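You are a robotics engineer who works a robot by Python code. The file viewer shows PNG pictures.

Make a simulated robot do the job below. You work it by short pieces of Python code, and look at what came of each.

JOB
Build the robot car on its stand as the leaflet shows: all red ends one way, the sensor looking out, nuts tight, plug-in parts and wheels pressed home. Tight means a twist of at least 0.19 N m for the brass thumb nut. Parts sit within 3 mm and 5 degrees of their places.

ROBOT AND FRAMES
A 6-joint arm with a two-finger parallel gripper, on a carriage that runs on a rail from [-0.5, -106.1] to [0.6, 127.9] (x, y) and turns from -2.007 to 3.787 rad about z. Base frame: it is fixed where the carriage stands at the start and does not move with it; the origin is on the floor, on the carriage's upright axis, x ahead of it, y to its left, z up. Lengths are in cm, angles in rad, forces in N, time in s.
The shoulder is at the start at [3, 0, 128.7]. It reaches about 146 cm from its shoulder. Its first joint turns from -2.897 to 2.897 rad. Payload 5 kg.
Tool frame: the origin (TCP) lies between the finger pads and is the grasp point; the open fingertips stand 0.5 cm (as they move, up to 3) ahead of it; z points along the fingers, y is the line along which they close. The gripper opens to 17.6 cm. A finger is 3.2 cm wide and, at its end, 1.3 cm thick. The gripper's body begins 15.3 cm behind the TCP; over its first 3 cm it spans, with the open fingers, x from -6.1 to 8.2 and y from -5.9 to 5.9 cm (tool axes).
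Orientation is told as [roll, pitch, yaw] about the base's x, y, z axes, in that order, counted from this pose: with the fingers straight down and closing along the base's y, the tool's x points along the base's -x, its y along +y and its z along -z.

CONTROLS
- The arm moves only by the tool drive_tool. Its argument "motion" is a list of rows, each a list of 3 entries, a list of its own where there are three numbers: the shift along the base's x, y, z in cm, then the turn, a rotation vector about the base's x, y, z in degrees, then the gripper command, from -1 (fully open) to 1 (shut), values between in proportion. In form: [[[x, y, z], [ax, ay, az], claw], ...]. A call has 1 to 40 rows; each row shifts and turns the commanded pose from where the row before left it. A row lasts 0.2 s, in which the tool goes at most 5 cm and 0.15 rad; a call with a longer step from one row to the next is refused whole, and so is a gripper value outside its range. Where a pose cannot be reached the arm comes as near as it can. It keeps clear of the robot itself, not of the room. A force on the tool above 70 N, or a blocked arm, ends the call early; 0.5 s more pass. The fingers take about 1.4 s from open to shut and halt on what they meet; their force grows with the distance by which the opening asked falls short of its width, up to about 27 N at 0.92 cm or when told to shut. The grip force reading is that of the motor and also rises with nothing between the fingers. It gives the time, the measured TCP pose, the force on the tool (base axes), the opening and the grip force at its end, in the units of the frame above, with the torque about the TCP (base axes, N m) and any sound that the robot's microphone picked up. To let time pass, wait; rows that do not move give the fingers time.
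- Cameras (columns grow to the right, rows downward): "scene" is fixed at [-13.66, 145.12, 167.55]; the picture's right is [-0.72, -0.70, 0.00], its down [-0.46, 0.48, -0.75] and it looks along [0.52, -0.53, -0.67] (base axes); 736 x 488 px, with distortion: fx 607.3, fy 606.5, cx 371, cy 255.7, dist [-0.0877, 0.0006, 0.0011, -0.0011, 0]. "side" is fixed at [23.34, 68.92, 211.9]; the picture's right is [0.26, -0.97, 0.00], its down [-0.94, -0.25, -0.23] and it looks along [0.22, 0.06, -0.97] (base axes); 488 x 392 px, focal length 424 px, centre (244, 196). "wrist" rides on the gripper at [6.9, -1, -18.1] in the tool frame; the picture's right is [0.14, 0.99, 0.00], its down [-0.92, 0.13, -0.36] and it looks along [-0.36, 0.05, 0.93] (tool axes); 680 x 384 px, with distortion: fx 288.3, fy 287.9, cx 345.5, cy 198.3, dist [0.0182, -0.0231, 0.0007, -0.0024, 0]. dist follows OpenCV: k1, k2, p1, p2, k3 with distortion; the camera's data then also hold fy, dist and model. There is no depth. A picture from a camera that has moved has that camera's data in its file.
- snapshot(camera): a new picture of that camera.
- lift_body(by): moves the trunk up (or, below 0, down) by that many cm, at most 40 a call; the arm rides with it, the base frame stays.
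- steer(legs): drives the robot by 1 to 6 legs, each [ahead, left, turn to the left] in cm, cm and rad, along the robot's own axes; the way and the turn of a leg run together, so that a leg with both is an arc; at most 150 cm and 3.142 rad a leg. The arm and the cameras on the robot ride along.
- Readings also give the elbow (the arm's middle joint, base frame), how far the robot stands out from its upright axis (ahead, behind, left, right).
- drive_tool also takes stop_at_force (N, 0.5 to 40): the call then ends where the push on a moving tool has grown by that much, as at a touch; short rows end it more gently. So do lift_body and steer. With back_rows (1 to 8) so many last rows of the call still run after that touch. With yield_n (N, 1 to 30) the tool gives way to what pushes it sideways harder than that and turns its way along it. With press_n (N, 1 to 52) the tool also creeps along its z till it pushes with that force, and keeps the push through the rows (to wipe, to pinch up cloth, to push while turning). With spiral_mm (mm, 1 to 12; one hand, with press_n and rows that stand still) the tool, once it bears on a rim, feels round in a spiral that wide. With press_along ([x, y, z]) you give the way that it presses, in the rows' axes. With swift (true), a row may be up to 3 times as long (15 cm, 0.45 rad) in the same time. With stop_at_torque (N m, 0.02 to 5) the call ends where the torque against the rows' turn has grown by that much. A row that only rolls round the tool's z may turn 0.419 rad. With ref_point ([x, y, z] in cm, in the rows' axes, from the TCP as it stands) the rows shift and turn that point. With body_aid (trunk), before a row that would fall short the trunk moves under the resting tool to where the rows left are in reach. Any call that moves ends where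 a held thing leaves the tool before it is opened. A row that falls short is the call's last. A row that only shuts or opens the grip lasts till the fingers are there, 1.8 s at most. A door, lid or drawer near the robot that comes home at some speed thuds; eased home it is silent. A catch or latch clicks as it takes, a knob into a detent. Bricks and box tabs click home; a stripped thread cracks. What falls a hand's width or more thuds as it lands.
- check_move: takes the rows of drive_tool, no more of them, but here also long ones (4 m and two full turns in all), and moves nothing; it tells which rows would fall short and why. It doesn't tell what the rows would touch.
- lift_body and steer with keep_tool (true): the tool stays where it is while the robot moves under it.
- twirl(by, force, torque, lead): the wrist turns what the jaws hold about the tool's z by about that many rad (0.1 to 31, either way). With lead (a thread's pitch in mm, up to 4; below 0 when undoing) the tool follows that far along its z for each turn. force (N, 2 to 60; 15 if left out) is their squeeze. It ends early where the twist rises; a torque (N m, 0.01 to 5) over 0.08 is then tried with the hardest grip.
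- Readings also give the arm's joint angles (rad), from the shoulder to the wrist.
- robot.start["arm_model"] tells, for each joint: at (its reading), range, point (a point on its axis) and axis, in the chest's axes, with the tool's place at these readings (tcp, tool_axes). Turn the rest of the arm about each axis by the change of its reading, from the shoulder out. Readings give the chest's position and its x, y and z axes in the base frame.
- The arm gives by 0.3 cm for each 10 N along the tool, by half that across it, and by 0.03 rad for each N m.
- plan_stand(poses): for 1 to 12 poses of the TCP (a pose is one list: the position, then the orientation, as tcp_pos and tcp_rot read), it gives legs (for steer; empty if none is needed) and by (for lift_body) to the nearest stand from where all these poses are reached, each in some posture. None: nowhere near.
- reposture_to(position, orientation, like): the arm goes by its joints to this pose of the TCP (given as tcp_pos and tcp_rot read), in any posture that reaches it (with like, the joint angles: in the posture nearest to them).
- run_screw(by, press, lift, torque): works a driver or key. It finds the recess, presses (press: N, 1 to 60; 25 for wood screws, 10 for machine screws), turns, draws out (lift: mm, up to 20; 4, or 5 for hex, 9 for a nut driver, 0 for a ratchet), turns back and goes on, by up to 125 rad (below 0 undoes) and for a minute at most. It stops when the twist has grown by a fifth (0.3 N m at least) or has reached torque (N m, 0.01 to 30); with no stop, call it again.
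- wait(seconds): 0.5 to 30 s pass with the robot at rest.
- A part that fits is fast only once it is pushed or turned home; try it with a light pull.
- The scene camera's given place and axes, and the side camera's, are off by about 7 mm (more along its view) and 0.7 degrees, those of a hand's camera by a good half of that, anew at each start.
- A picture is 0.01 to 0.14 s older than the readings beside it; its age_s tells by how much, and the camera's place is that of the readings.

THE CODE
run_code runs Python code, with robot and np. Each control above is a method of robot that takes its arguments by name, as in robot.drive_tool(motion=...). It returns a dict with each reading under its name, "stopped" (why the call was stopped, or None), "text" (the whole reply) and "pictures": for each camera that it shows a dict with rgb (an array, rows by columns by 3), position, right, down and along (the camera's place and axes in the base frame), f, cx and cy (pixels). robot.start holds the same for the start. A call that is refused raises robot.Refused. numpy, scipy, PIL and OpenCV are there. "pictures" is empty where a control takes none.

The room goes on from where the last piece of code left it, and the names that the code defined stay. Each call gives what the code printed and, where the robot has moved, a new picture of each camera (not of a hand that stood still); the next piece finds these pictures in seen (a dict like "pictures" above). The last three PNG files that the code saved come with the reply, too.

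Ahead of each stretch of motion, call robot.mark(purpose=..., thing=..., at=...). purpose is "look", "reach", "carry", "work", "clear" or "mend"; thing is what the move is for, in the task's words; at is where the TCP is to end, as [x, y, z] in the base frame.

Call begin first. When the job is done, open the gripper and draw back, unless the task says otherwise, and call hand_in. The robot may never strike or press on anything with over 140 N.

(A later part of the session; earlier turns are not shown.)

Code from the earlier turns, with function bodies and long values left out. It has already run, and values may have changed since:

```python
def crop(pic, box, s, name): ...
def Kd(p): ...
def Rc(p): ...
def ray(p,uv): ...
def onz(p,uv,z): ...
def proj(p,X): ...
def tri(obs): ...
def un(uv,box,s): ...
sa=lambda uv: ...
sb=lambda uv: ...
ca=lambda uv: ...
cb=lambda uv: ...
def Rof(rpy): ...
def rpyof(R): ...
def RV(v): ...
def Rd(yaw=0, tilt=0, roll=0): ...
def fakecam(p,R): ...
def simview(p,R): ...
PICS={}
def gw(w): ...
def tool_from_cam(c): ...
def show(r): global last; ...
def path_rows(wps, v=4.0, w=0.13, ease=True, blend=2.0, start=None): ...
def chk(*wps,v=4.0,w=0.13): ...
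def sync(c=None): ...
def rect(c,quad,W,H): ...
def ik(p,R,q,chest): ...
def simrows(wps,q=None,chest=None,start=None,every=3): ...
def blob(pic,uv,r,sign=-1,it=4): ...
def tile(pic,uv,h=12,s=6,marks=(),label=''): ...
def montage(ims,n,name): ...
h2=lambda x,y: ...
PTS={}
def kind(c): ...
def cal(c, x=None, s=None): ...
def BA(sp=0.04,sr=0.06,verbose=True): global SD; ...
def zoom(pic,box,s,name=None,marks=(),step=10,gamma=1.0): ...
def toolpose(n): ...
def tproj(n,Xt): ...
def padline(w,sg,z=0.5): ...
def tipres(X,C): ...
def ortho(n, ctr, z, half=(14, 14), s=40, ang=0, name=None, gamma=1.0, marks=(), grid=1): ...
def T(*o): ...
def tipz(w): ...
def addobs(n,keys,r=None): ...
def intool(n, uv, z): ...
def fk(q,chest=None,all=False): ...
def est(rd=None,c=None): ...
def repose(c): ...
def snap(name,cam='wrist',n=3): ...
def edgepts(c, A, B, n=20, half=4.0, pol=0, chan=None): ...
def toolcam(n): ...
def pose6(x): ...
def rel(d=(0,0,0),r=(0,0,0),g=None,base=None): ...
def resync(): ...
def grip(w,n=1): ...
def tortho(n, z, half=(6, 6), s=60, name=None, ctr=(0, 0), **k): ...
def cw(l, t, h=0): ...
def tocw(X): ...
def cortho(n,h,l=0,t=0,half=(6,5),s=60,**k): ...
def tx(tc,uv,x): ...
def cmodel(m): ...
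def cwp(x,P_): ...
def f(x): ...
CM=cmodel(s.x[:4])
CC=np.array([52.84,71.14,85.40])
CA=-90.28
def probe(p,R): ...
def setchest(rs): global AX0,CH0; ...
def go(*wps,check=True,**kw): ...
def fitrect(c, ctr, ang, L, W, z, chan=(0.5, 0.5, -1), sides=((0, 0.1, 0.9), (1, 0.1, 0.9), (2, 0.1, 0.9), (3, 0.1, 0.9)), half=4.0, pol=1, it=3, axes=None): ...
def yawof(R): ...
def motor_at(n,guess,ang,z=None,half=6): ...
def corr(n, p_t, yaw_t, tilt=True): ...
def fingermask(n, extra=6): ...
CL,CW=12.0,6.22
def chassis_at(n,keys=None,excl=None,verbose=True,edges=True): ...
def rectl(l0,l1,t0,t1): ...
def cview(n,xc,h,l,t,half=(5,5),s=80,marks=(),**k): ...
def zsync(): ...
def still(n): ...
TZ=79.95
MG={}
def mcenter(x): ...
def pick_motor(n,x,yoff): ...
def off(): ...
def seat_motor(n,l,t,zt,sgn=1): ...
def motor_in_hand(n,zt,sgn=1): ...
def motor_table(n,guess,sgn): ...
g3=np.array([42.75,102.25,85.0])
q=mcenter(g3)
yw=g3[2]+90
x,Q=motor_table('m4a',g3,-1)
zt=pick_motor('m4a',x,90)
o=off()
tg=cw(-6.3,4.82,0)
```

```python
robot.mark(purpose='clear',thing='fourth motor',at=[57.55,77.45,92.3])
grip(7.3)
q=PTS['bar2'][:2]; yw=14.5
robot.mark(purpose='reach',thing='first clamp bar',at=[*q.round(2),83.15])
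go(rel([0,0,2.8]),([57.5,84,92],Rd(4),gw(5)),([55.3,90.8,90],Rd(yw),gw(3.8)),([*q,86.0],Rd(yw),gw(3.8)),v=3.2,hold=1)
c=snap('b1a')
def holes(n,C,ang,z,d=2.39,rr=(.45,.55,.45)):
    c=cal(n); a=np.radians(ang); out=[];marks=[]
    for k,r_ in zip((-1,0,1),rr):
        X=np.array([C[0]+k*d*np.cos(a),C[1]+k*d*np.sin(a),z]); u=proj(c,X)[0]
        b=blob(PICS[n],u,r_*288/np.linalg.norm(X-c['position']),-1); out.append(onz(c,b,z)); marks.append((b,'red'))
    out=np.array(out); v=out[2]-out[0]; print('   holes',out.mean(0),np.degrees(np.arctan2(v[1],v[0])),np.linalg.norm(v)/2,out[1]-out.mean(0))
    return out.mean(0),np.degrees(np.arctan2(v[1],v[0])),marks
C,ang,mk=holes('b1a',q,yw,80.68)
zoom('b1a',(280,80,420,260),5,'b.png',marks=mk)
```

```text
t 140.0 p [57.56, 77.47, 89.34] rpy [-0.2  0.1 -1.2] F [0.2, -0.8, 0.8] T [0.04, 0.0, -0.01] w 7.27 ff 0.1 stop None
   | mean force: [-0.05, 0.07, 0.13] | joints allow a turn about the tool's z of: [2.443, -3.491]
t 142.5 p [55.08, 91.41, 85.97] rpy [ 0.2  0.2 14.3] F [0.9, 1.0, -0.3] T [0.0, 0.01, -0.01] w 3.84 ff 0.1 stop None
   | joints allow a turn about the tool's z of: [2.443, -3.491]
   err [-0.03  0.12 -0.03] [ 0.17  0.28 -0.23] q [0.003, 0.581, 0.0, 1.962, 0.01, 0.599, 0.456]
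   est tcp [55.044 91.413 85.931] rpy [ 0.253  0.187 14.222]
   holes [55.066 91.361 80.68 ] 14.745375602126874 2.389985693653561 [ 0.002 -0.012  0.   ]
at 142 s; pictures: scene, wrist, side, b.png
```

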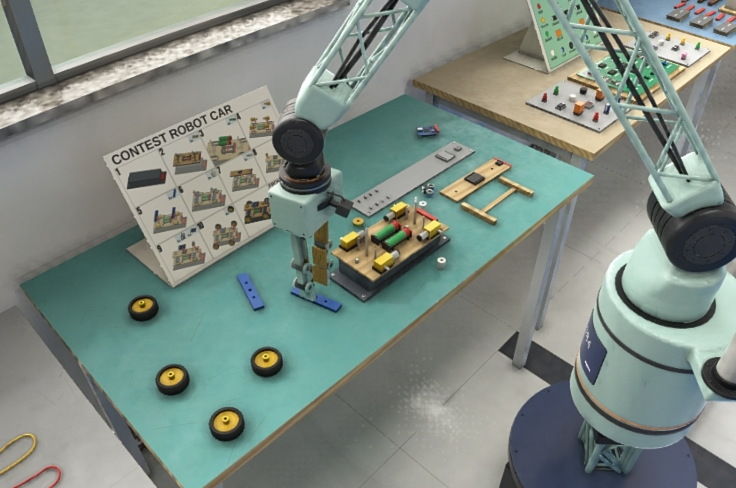

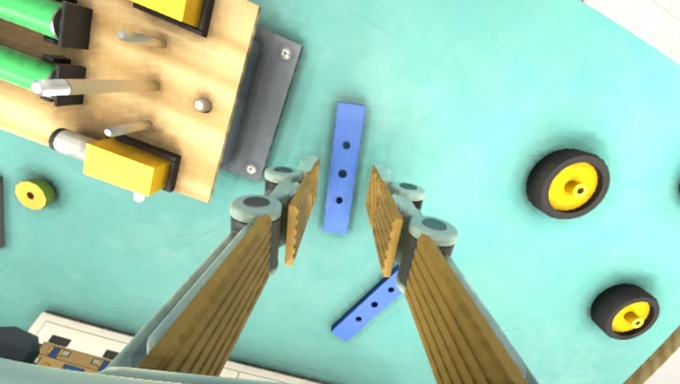

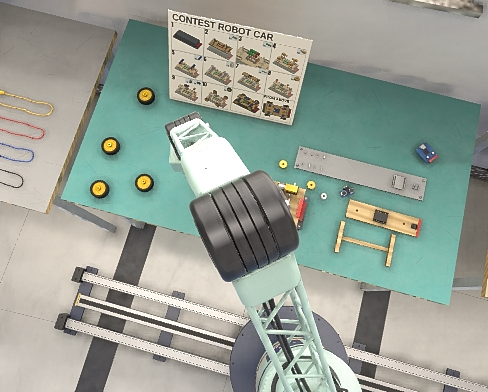

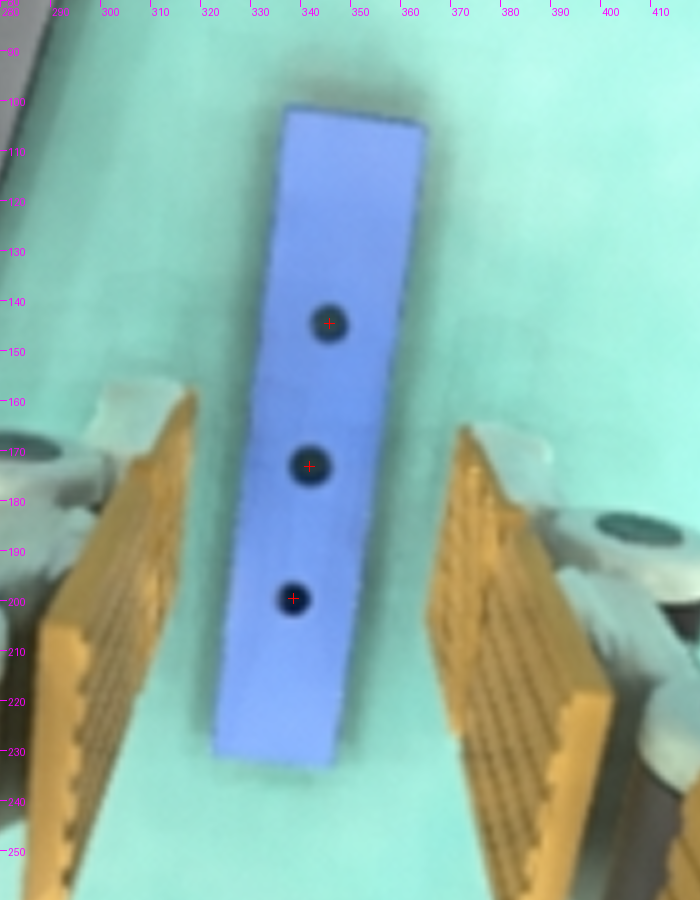

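```python
def pick_bar(n,C,ang):
    pc,Rc_=corr(n,[C[0],C[1],83.15],ang,tilt=False)
    go((pc+[0,0,1.2],Rc_,None),(pc,Rc_,None),v=1.0,stop_at_force=6)
    if last['stopped']: zsync(); go(rel([0,0,.12]))
    grip(1.0); p,R=est(); assert 1.9<last['width']<2.5; return p[2]-80.68
zb=pick_bar('b1a',C,ang); o=off(); print(zb,o)
tg=cw(-7.5,0,0)
robot.mark(purpose='carry',thing='first clamp bar onto the rear rod and pins',at=[*tg[:2].round(2),90.8])
go(rel([0,0,4]),([54.3,87,96.5],Rd(6),None),([tg[0]+o[0],tg[1]+o[1]+1.2,97.3],Rd(CA+90),None),([tg[0]+o[0],tg[1]+o[1],96.4+o[2]],Rd(CA+90),None),v=3.2,hold=2)
c=snap('b1b'); p,R=toolpose('b1b'); q=p+R@[0,0,zb]
zoom('b1b',(250,40,450,260),5,'b.png',marks=[(proj(cal('b1b'),cw(*CM[k])),'red') for k in CM])
```

```text
t 144.2 p [55.11, 91.27, 83.07] rpy [ 0.3  0.2 14.7] F [1.4, 0.4, 0.2] T [-0.01, 0.02, 0.03] w 3.84 ff 0.1 stop None
   | joints allow a turn about the tool's z of: [2.443, -3.316]
   err [-0.02  0.03 -0.15] [ 0.29  0.25 -0.3 ] q [0.005, 0.614, 0.0, 1.977, 0.012, 0.55, 0.443]
t 144.9 p [55.11, 91.27, 83.06] rpy [ 0.3  0.2 14.7] F [-0.3, -0.4, 0.1] T [-0.02, 0.0, 0.0] w 2.19 ff 27.0 stop None
   | mean force: [-0.27, -0.04, -0.04] | joints allow a turn about the tool's z of: [2.443, -3.316]
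2.3830973286934096 [ 0.064 -0.019  0.156]
t 147.2 p [52.86, 78.51, 96.47] rpy [ 0.   0.2 -0.3] F [-0.4, 0.6, -0.9] T [-0.02, 0.02, 0.0] w 2.19 ff 26.7 stop None
   | mean force: [-0.01, -0.41, -0.22] | joints allow a turn about the tool's z of: [2.443, -3.491]
   err [-0.08 -0.11 -0.09] [ 0.    0.17 -0.06] q [0.141, 0.354, 0.0, 2.094, 0.003, 0.695, 0.576]
   est tcp [52.933 78.521 96.448] rpy [ 0.021  0.146 -0.26 ]
at 147 s; pictures: scene, wrist, side, b.png
```

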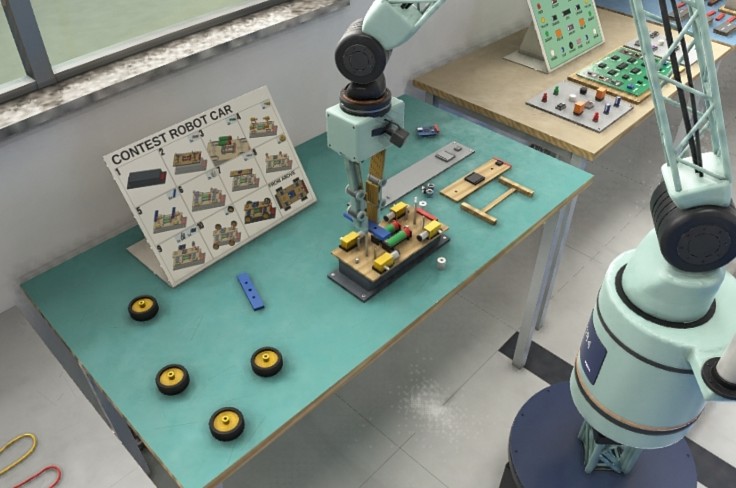

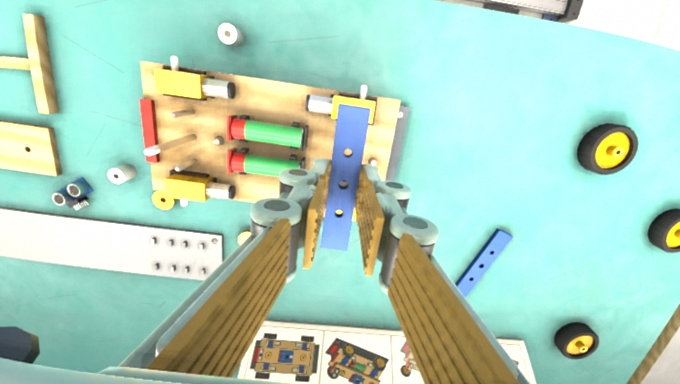

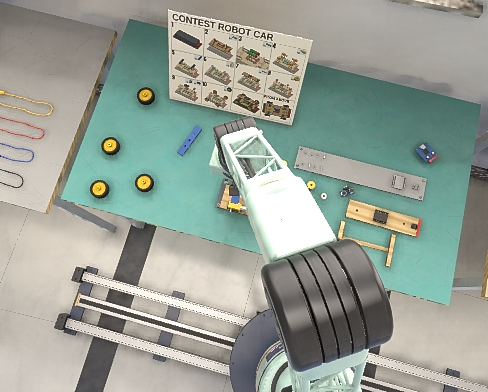

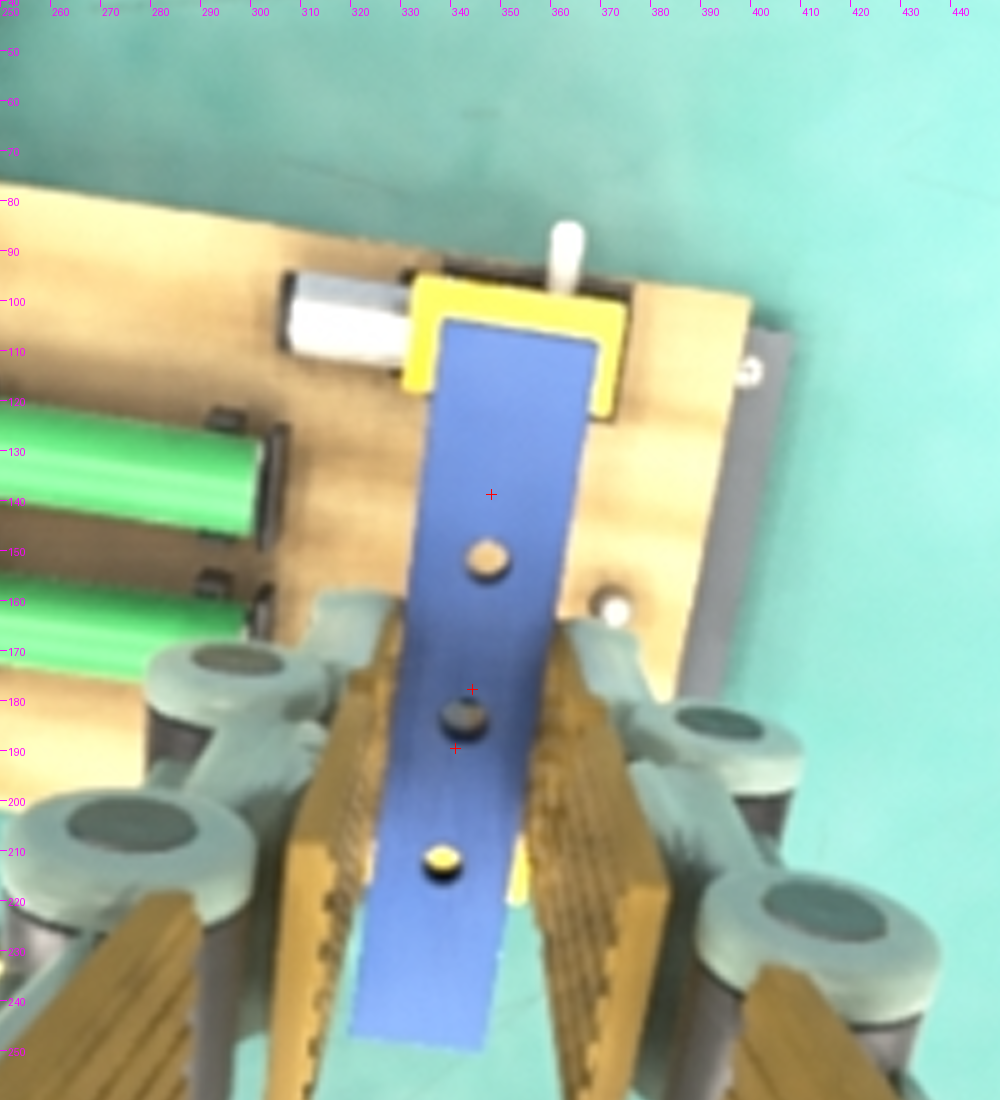

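```python
def box(l0,l1,t0,t1,h0,h1): return np.array([cw(l,t,h) for l in(l0,l1) for t in(t0,t1) for h in(h0,h1)])
MOTEX=[box(sl*3.2,sl*9.7,st*3.6,st*6.0,0,2.2) for sl in(-1,1) for st in(-1,1)]
def bar_in_hand(n,zb):
    p,R=toolpose(n); q=p+R@[0,0,zb]
    x,e,Q=fitrect(cal(n),q[:2],yawof(R),11.2,2.2,q[2],chan=(-.6,-.4,1),sides=((0,.15,.85),(2,.15,.85),(1,.03,.12),(1,.62,.97),(3,.03,.38),(3,.88,.97)),half=5)
    print('   bar',x,'rms',round(e,2)); return x,Q
def bar_corr(n,zb,l):
    x,Q=bar_in_hand(n,zb); xc=chassis_at(n,excl=MOTEX+[Q])
    d=np.r_[cwp(xc,[l,0,0])[0][:2]-x[:2],0]; dy=((xc[2]+90-x[2]+90)%180)-90; print('   corr',d,dy)
    zoom(n,(250,40,450,260),4,'b.png',marks=[(proj(cal(n),Q),'red'),(proj(cal(n),np.r_[x[:2],Q[0,2]]),'yellow'),(proj(cal(n),cwp(xc,np.c_[rectl(-CL,CL,-CW,CW),np.zeros(5)])),'red')])
    return d,dy
d,dy=bar_corr('b1b',zb,-7.5)
```

```text
bar [52.922 78.509 -0.697 11.157  2.196] rms 0.59
   chassis [ 52.84   71.124 -90.587] [] 15 rms 0.37
   corr [-0.005  0.115  0.   ] 0.1104859901958406
at 147 s; pictures: b.png
```

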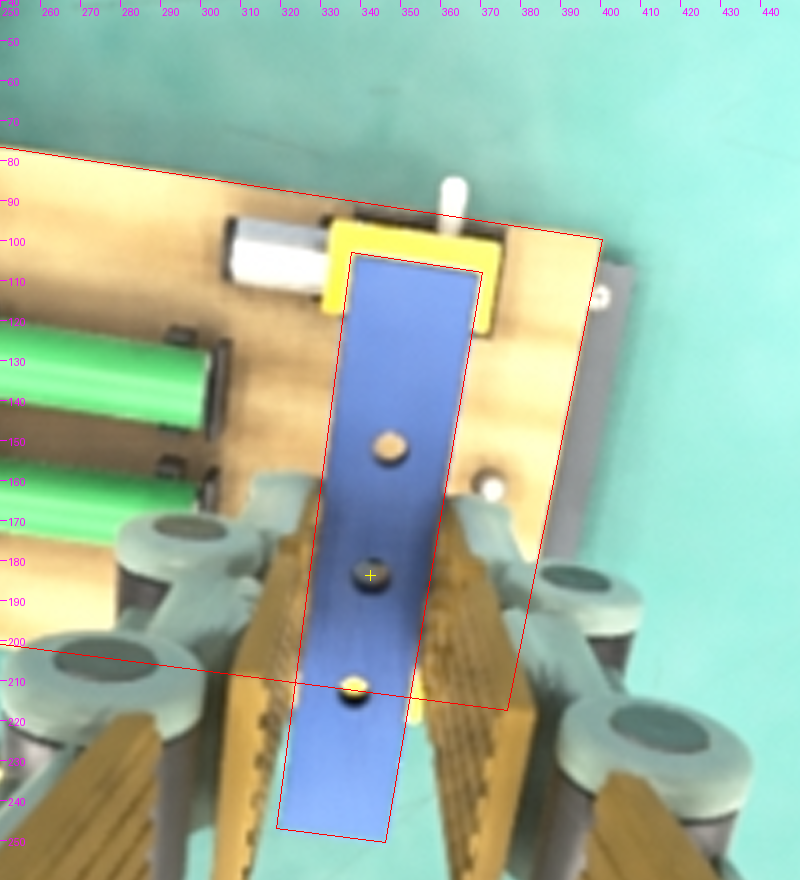

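```python
def lower(d,dy,total,first=0.4,F=5,v=0.5):
    r=go(rel(np.array(d)+[0,0,-first],[0,0,dy]),rel(np.array(d)+[0,0,-total],[0,0,dy]),v=v,stop_at_force=F); zsync(); return r
lower(d,dy,6.3); print('bar top over chassis',est()[0][2]-zb-CC[2])
c=snap('b1c'); zoom('b1c',(250,40,450,260),4,'b.png')
```

```text
t 149.0 p [52.93, 78.72, 94.71] rpy [ 0.   0.2 -0.3] F [0.7, -0.6, 0.7] T [0.0, 0.01, 0.01] w 2.19 ff 26.9 stop stopped in row 6: the force on the tool changed by as much as was asked; the commanded pose now lies on the row's line, as far along as the tool got
   | joints allow a turn about the tool's z of: [2.443, -3.491] | stopped in row 6: the force on the tool changed by as much as was asked; the commanded pose now lies on the row's line, as far along as the tool got
   err [-0.01 -0.02  4.45] [ 0.    0.17 -0.17] q [0.138, 0.377, 0.0, 2.108, 0.003, 0.66, 0.579]
bar top over chassis 6.8984727449209515
   est tcp [52.941 78.726 94.679] rpy [-0.007  0.189 -0.252]
at 149 s; pictures: scene, wrist, side, b.png
```

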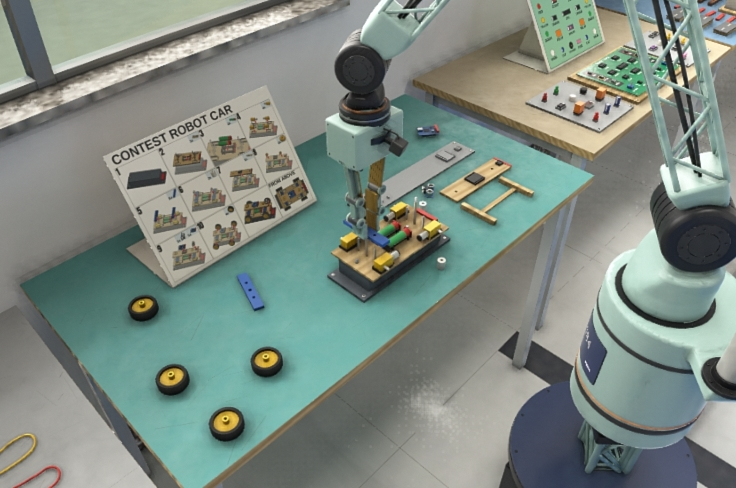

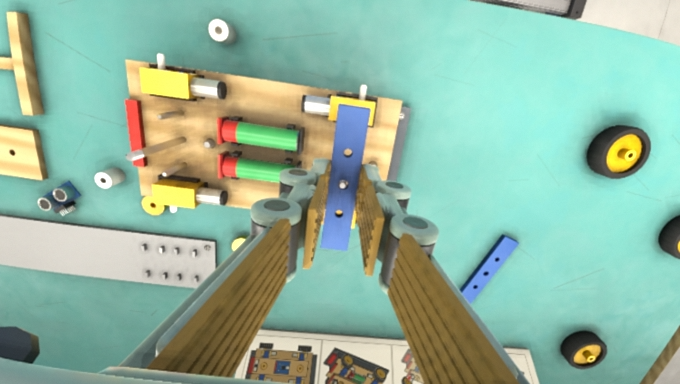

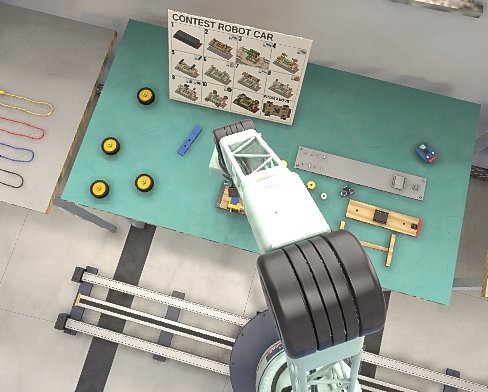

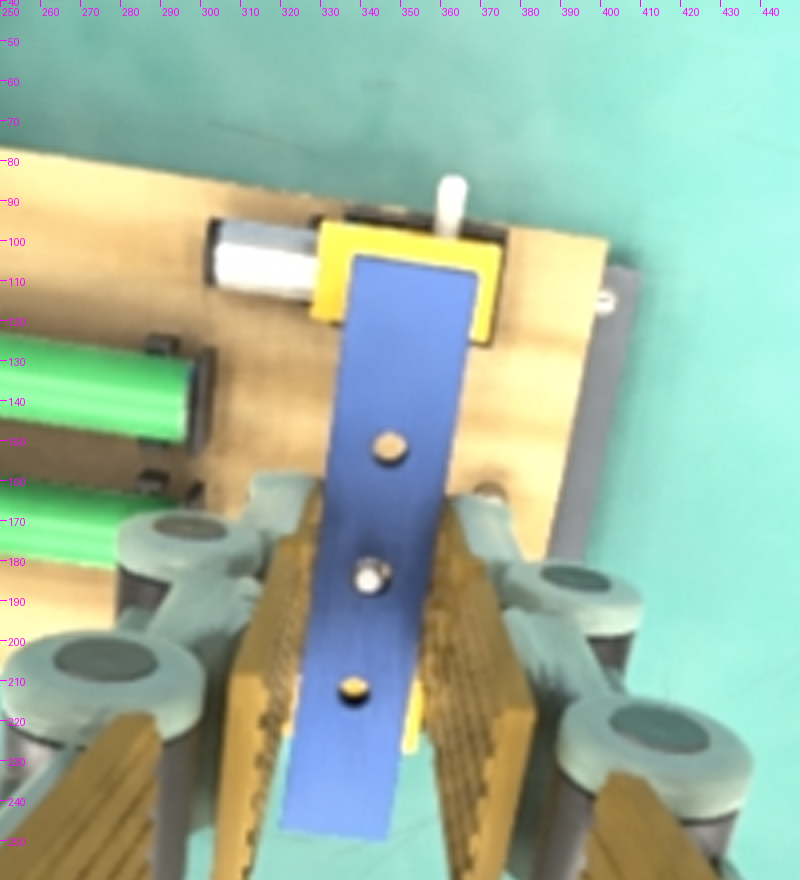

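```python
lower([0.02,-0.1,0],0,4.6,first=0.1,F=9); print('bar top over chassis',est()[0][2]-zb-CC[2])
c=snap('b1c'); zoom('b1c',(250,40,450,260),4,'b.png')
```

```text
t 150.1 p [52.92, 78.71, 94.68] rpy [ 0.   0.2 -0.3] F [0.3, -0.4, -0.8] T [0.03, -0.02, 0.03] w 2.19 ff 27.2 stop stopped in row 3: the force on the tool changed by as much as was asked; the commanded pose now lies on the row's line, as far along as the tool got
   | joints allow a turn about the tool's z of: [2.443, -3.491] | stopped in row 3: the force on the tool changed by as much as was asked; the commanded pose now lies on the row's line, as far along as the tool got
   err [-0.04  0.07  4.6 ] [ 0.    0.17 -0.17] q [0.138, 0.377, 0.0, 2.108, 0.005, 0.66, 0.578]
bar top over chassis 6.888533528602878
   est tcp [52.928 78.738 94.666] rpy [ 0.024  0.215 -0.267]
at 150 s; pictures: scene, wrist, side, b.png
```

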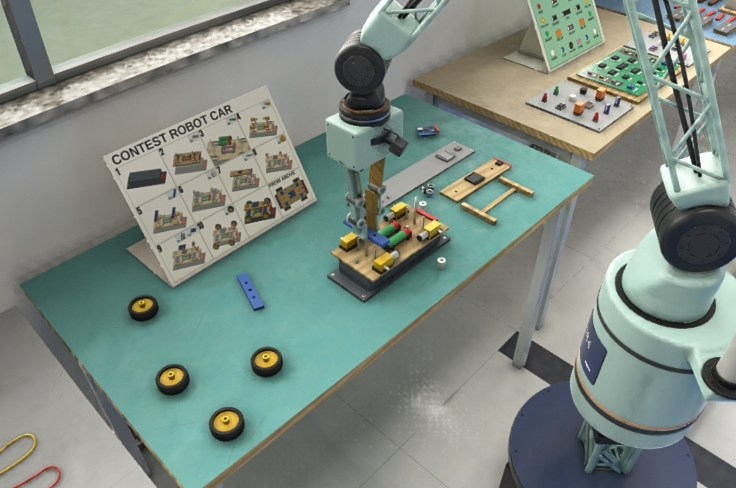

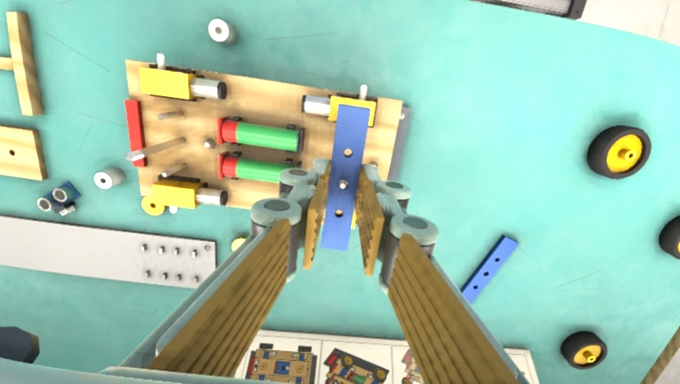

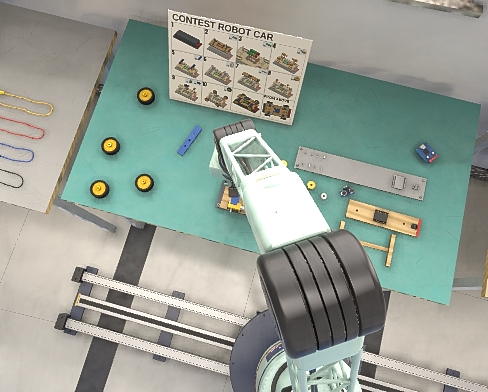

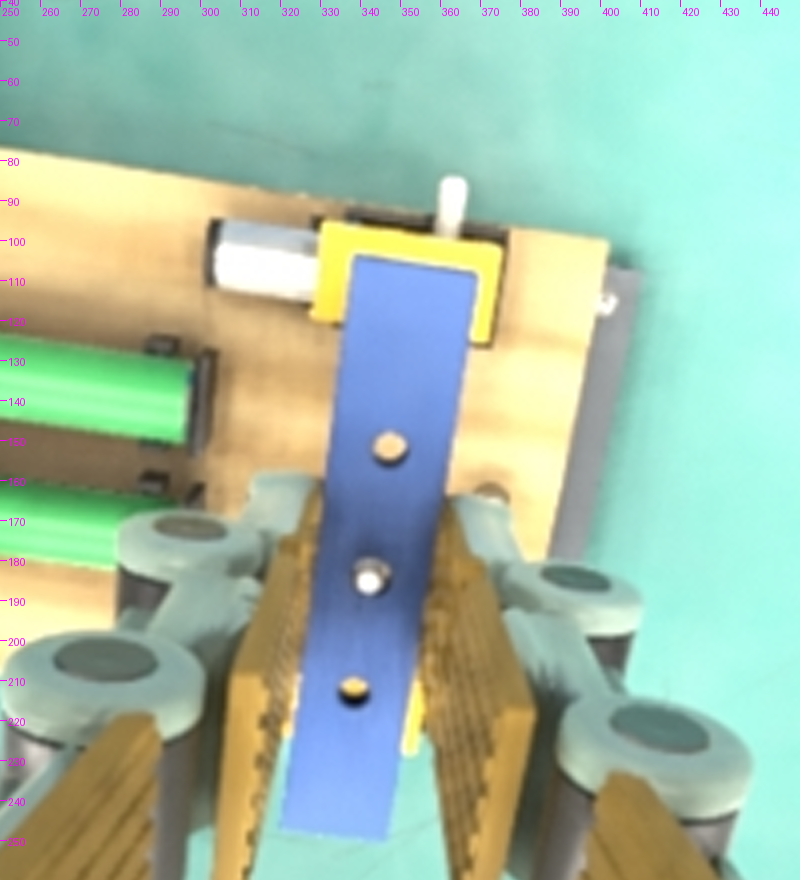

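```python
r=show(robot.drive_tool(motion=still(3),press_n=6,spiral_mm=2)); resync()
print('bar top over chassis',est()[0][2]-zb-CC[2])
c=snap('b1c'); zoom('b1c',(250,40,450,260),4,'b.png')
```

```text
t 160.1 p [52.72, 78.52, 90.85] rpy [ 0.6  0.2 -0.3] F [0.2, 2.9, -0.4] T [0.06, 0.01, 0.02] w 2.19 ff 26.6 stop stopped in row 3: it sank and bears again, or is held from two sides; the commanded pose is now the measured one
   | mean force: [-0.46, 0.17, 2.89] | joints allow a turn about the tool's z of: [2.443, -3.491] | the tool went since the first touch: [-0.02, -0.13, 0.01] | stopped in row 3: it sank and bears again, or is held from two sides; the commanded pose is now the measured one
bar top over chassis 3.085270798305203
   est tcp [52.872 78.501 90.834] rpy [ 0.581  0.154 -0.285]
at 160 s; pictures: scene, wrist, side, b.png
```

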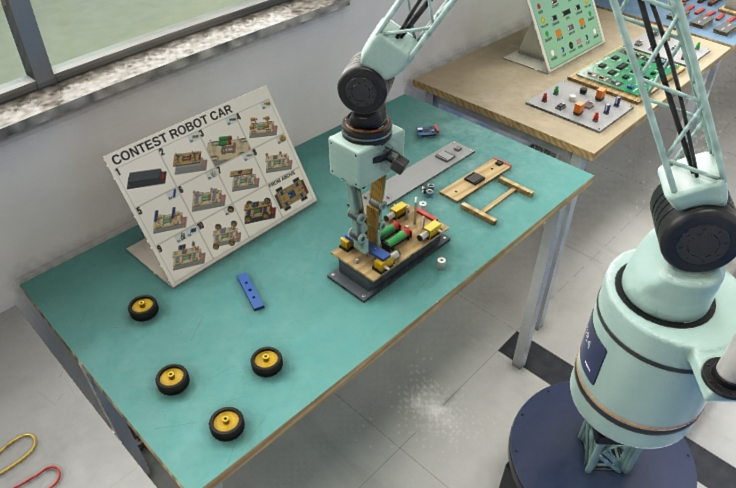

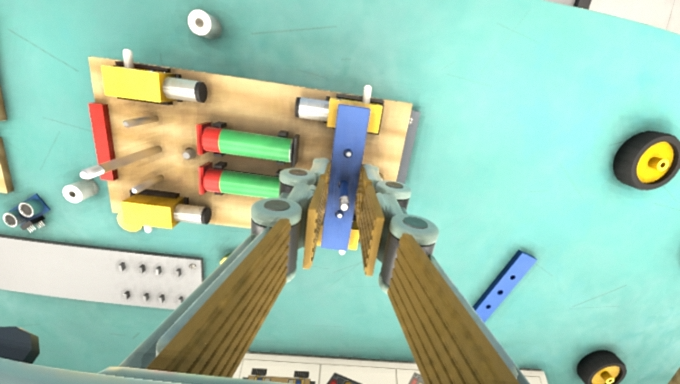

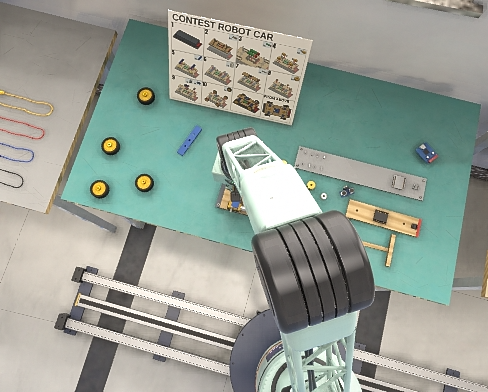

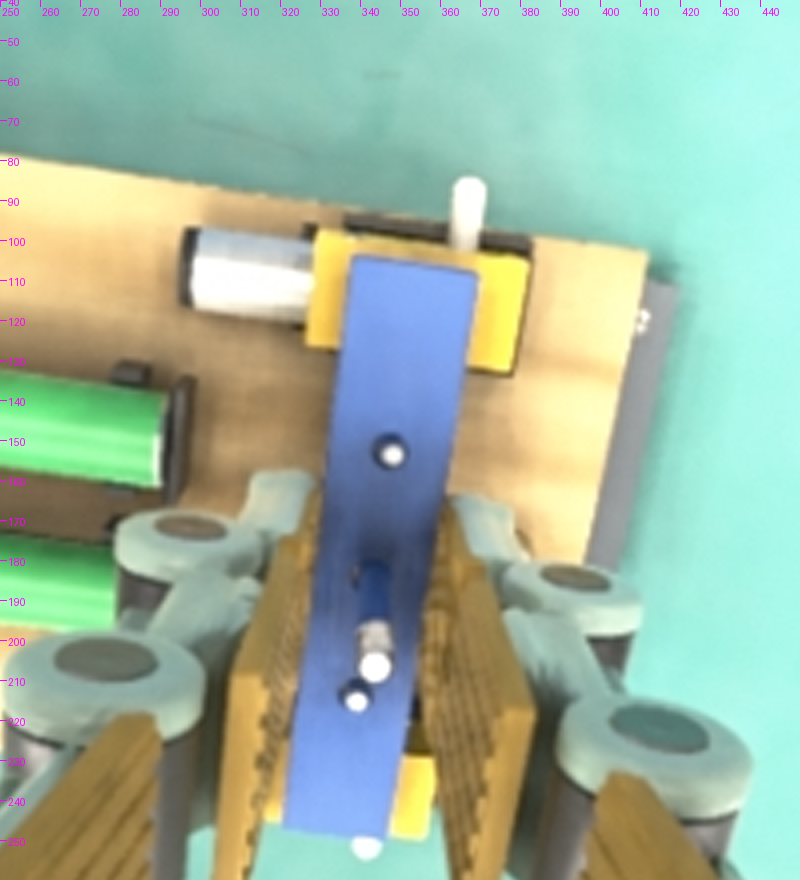

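```python
robot.mark(purpose='clear',thing='first clamp bar',at=[57,78.6,94])
grip(3.6)
q=PTS['bar1'][:2]; yw=-18.4
robot.mark(purpose='reach',thing='second clamp bar',at=[*q.round(2),83.15])
go(rel([0.3,0.1,2]),([57.5,78.7,94.5],None,gw(3.8)),([65.5,97,90],Rd(yw),None),([*q,88.3],Rd(yw),None),([*q,86.0],Rd(yw),None),v=3.8,hold=1)
c=snap('b2a'); C,ang,mk=holes('b2a',q,yw,80.68)
zoom('b2a',(280,80,420,260),3,'b.png',marks=mk)
```

```text
t 160.8 p [52.9, 78.44, 90.87] rpy [ 0.6  0.2 -0.3] F [0.5, -0.1, -0.5] T [-0.01, 0.01, 0.02] w 3.61 ff 0.1 stop None
   | mean force: [-0.18, 1.21, 0.25] | joints allow a turn about the tool's z of: [2.443, -3.491]
t 163.7 p [66.61, 99.12, 85.81] rpy [ -0.2   0.1 -18.4] F [0.4, -0.7, -0.4] T [0.01, -0.01, 0.03] w 3.81 ff 0.1 stop None
   | joints allow a turn about the tool's z of: [1.92, -4.014]
   err [ 0.06 -0.2  -0.19] [-0.2   0.13 -0.05] q [0.021, 0.735, 0.0, 1.613, 0.002, 0.798, 1.014]
   est tcp [66.59 99.16 85.81] rpy [ -0.189   0.167 -18.428]
   holes [66.575 99.409 80.68 ] -18.52835494615508 2.397202347124387 [0.004 0.001 0.   ]
at 164 s; pictures: scene, wrist, side, b.png
```

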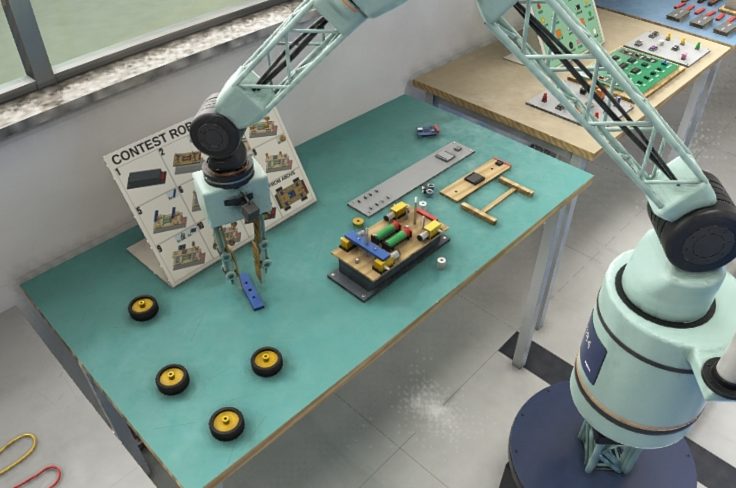

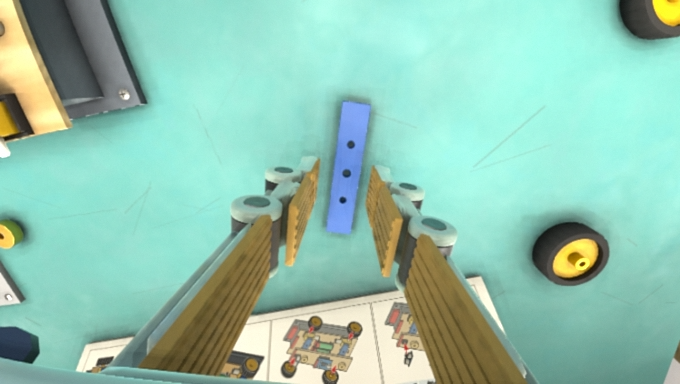

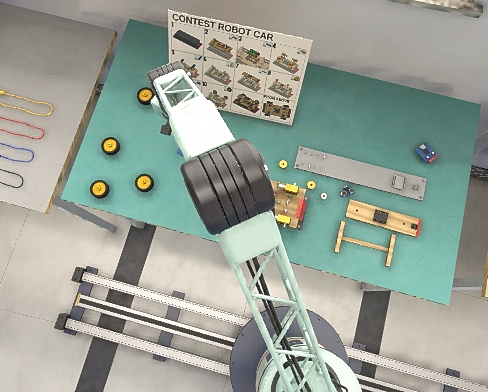

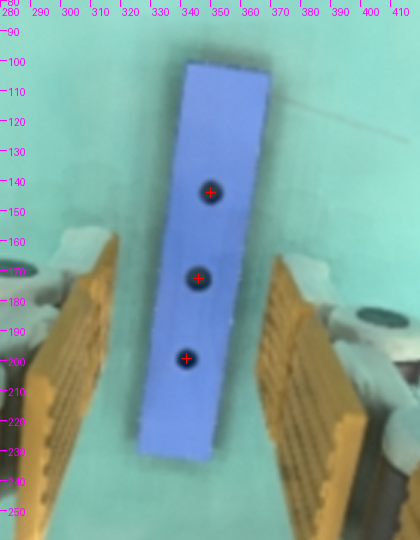

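```python
zb=pick_bar('b2a',C,ang); o=off(); print(zb,o)
tg=cw(7.5,0,0)
robot.mark(purpose='carry',thing='second clamp bar onto the front rod and pins',at=[*tg[:2].round(2),90.8])
go(rel([0,0,3]),([62,83,97.3],Rd(-8),None),([tg[0]+o[0]+.5,tg[1]+o[1]+1.2,97.3],Rd(CA+90),None),([tg[0]+o[0],tg[1]+o[1],96.3+o[2]],Rd(CA+90),None),v=4,hold=2)
c=snap('b2b'); BAREX=[box(-8.7,-6.3,-5.6,5.6,2.2,3)]; MOTEX+=BAREX
d,dy=bar_corr('b2b',zb,7.5)
```

```text
t 165.3 p [66.55, 99.5, 83.37] rpy [ -0.2   0.1 -18.4] F [0.8, 0.1, 0.3] T [0.0, 0.01, -0.03] w 3.81 ff 0.1 stop None
   | joints allow a turn about the tool's z of: [1.92, -4.014]
   err [ 0.01 -0.07  0.03] [-0.2   0.13  0.05] q [0.019, 0.764, 0.0, 1.616, 0.002, 0.766, 1.016]
t 166.2 p [66.55, 99.5, 83.34] rpy [ -0.2   0.1 -18.4] F [-0.5, -0.3, 1.0] T [0.0, 0.02, 0.03] w 2.2 ff 26.1 stop None
   | mean force: [-0.22, -0.24, 0.1] | joints allow a turn about the tool's z of: [1.92, -4.014]
2.624533009035943 [-0.098  0.041  0.036]
t 169.2 p [53.07, 63.8, 96.12] rpy [ 0.   0.2 -0.3] F [0.2, -0.4, 0.6] T [-0.06, -0.03, 0.0] w 2.2 ff 27.2 stop None
   | mean force: [-0.08, -0.7, -0.34] | joints allow a turn about the tool's z of: [2.618, -3.316]
   err [ 0.36  0.12 -0.22] [ 0.    0.23 -0.06] q [0.375, 0.284, 0.0, 2.231, 0.002, 0.63, 0.347]
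   est tcp [53.024 63.754 96.082] rpy [-0.018  0.199 -0.432]
   bar [52.983 63.712 -1.075 11.2    2.265] rms 0.76
   chassis [ 52.84   71.089 -90.458] [] 21 rms 0.17
   corr [-0.204 -0.123  0.   ] 0.6178114265616159
at 169 s; pictures: scene, wrist, side, b.png
```

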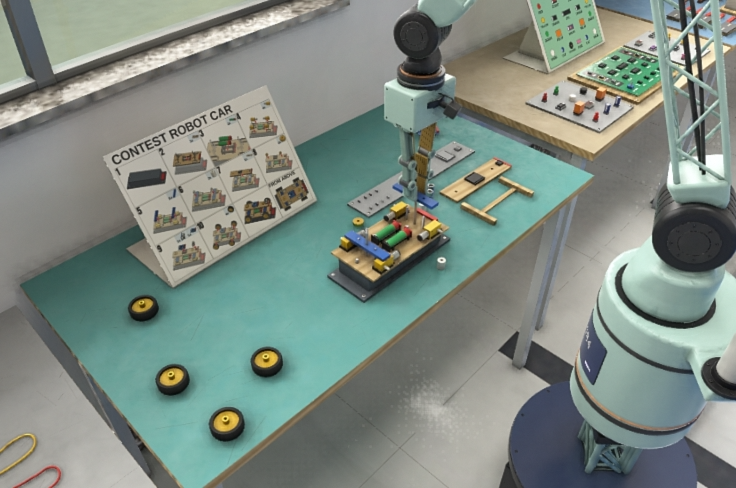

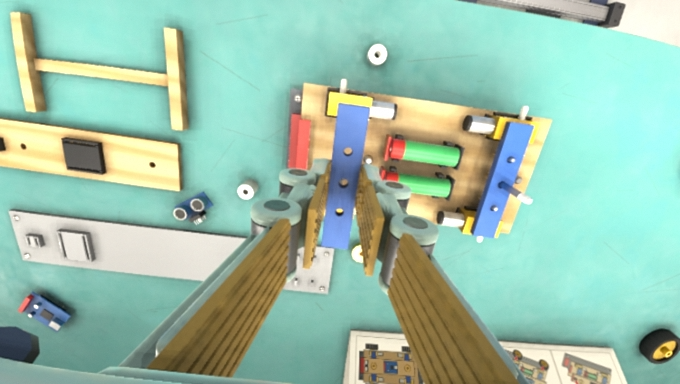

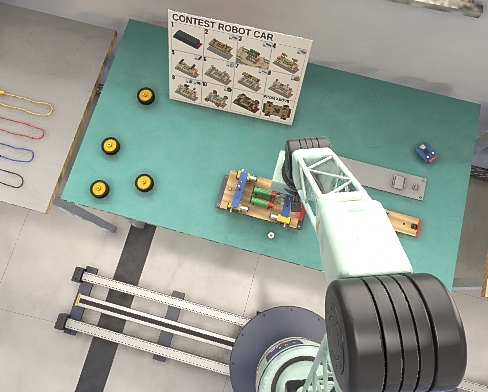

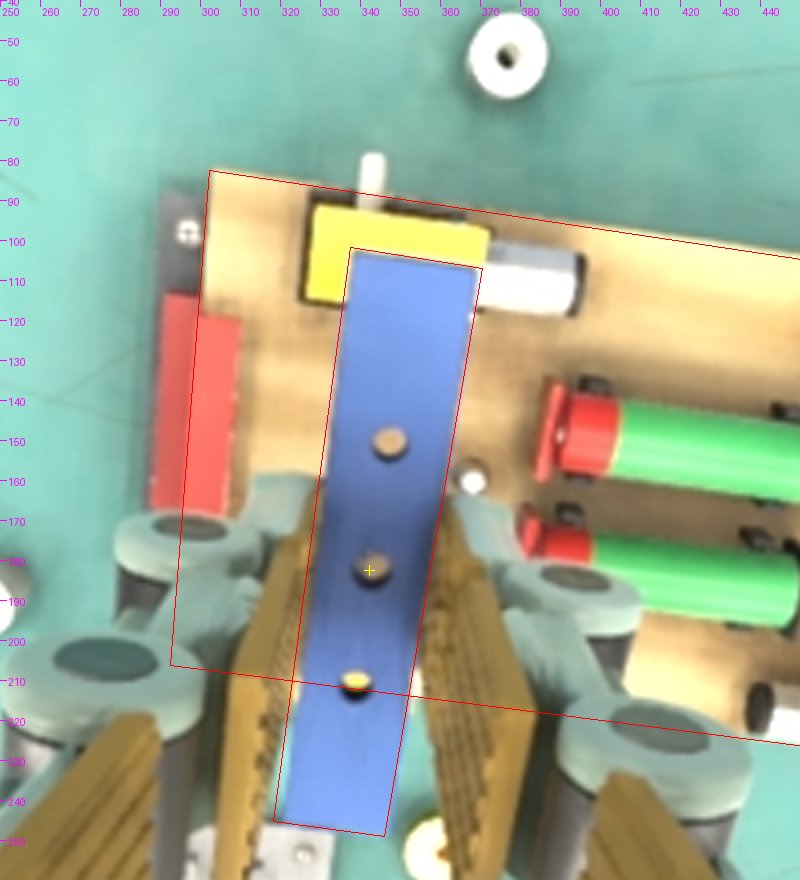

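```python
d=np.array([-0.2,-0.16,0])
go(rel(d+[0,0,0.0]),rel(d+[0,0,-5.8]),v=0.4,stop_at_force=5); zsync()
h=est()[0][2]-zb-CC[2]; print('bar top over chassis',h)
c=snap('b2c'); zoom('b2c',(290,120,400,230),6,'b.png')
```

```text
t 170.5 p [52.68, 63.55, 96.09] rpy [ 0.1  0.2 -0.5] F [-0.4, 0.4, 0.1] T [0.02, -0.01, -0.02] w 2.2 ff 26.4 stop stopped in row 4: the force on the tool changed by as much as was asked; the commanded pose now lies on the row's line, as far along as the tool got
   | joints allow a turn about the tool's z of: [2.618, -3.316] | stopped in row 4: the force on the tool changed by as much as was asked; the commanded pose now lies on the row's line, as far along as the tool got
   err [0.17 0.03 5.55] [ 0.12  0.23 -0.18] q [0.377, 0.279, 0.0, 2.241, 0.003, 0.625, 0.342]
bar top over chassis 8.025309281585692
   est tcp [52.63  63.474 96.023] rpy [ 0.037  0.201 -0.394]
at 171 s; pictures: scene, wrist, side, b.png
```

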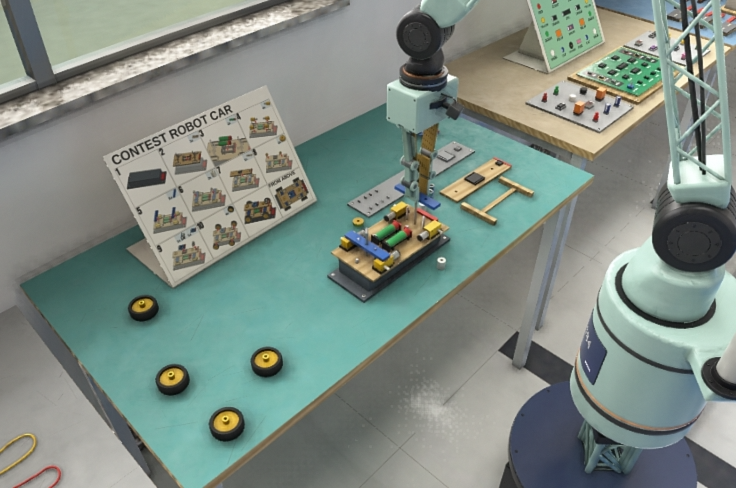

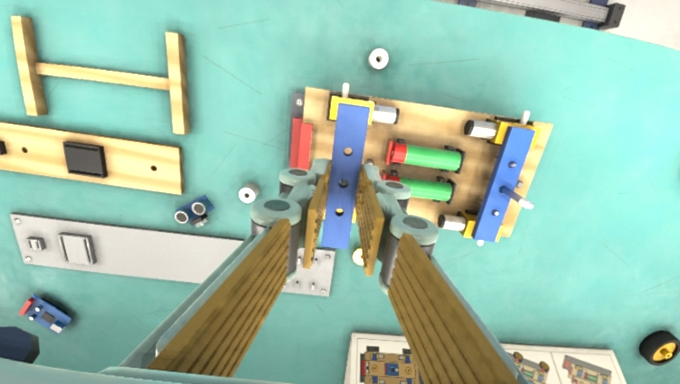

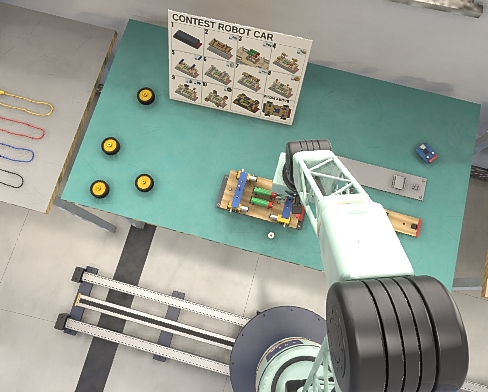

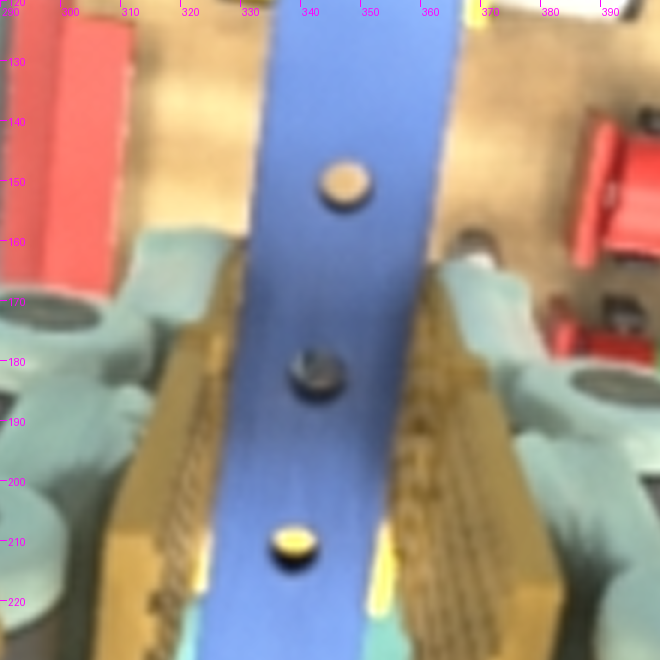

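```python
go(rel([0.12,0.08,0.1]),v=0.1)
r=show(robot.drive_tool(motion=still(3),press_n=6,spiral_mm=3)); resync()
h=est()[0][2]-zb-CC[2]; print('bar top over chassis',h)
c=snap('b2c'); zoom('b2c',(290,90,400,260),5,'b.png')
```

```text
t 171.6 p [52.92, 63.58, 96.3] rpy [ 0.   0.2 -0.3] F [0.4, 0.1, 0.0] T [0.04, 0.02, -0.01] w 2.2 ff 26.5 stop None
   | joints allow a turn about the tool's z of: [2.618, -3.316]
   err [ 0.29 -0.02  0.15] [ 0.    0.23 -0.06] q [0.375, 0.279, 0.0, 2.234, 0.003, 0.632, 0.346]
t 185.8 p [52.84, 63.45, 91.05] rpy [ 0.5  0.2 -0.6] F [-0.6, 5.5, 1.6] T [0.12, -0.03, 0.02] w 2.2 ff 26.8 stop stopped in row 3: it sank and bears again, or is held from two sides; the commanded pose is now the measured one
   | mean force: [-0.31, 0.44, 2.7] | joints allow a turn about the tool's z of: [2.618, -3.316] | the tool went since the first touch: [0.09, -0.07, 0.01] | stopped in row 3: it sank and bears again, or is held from two sides; the commanded pose is now the measured one
bar top over chassis 3.009645607328764
   est tcp [52.841 63.562 91.017] rpy [ 0.465  0.177 -0.611]
at 186 s; pictures: scene, wrist, side, b.png
```

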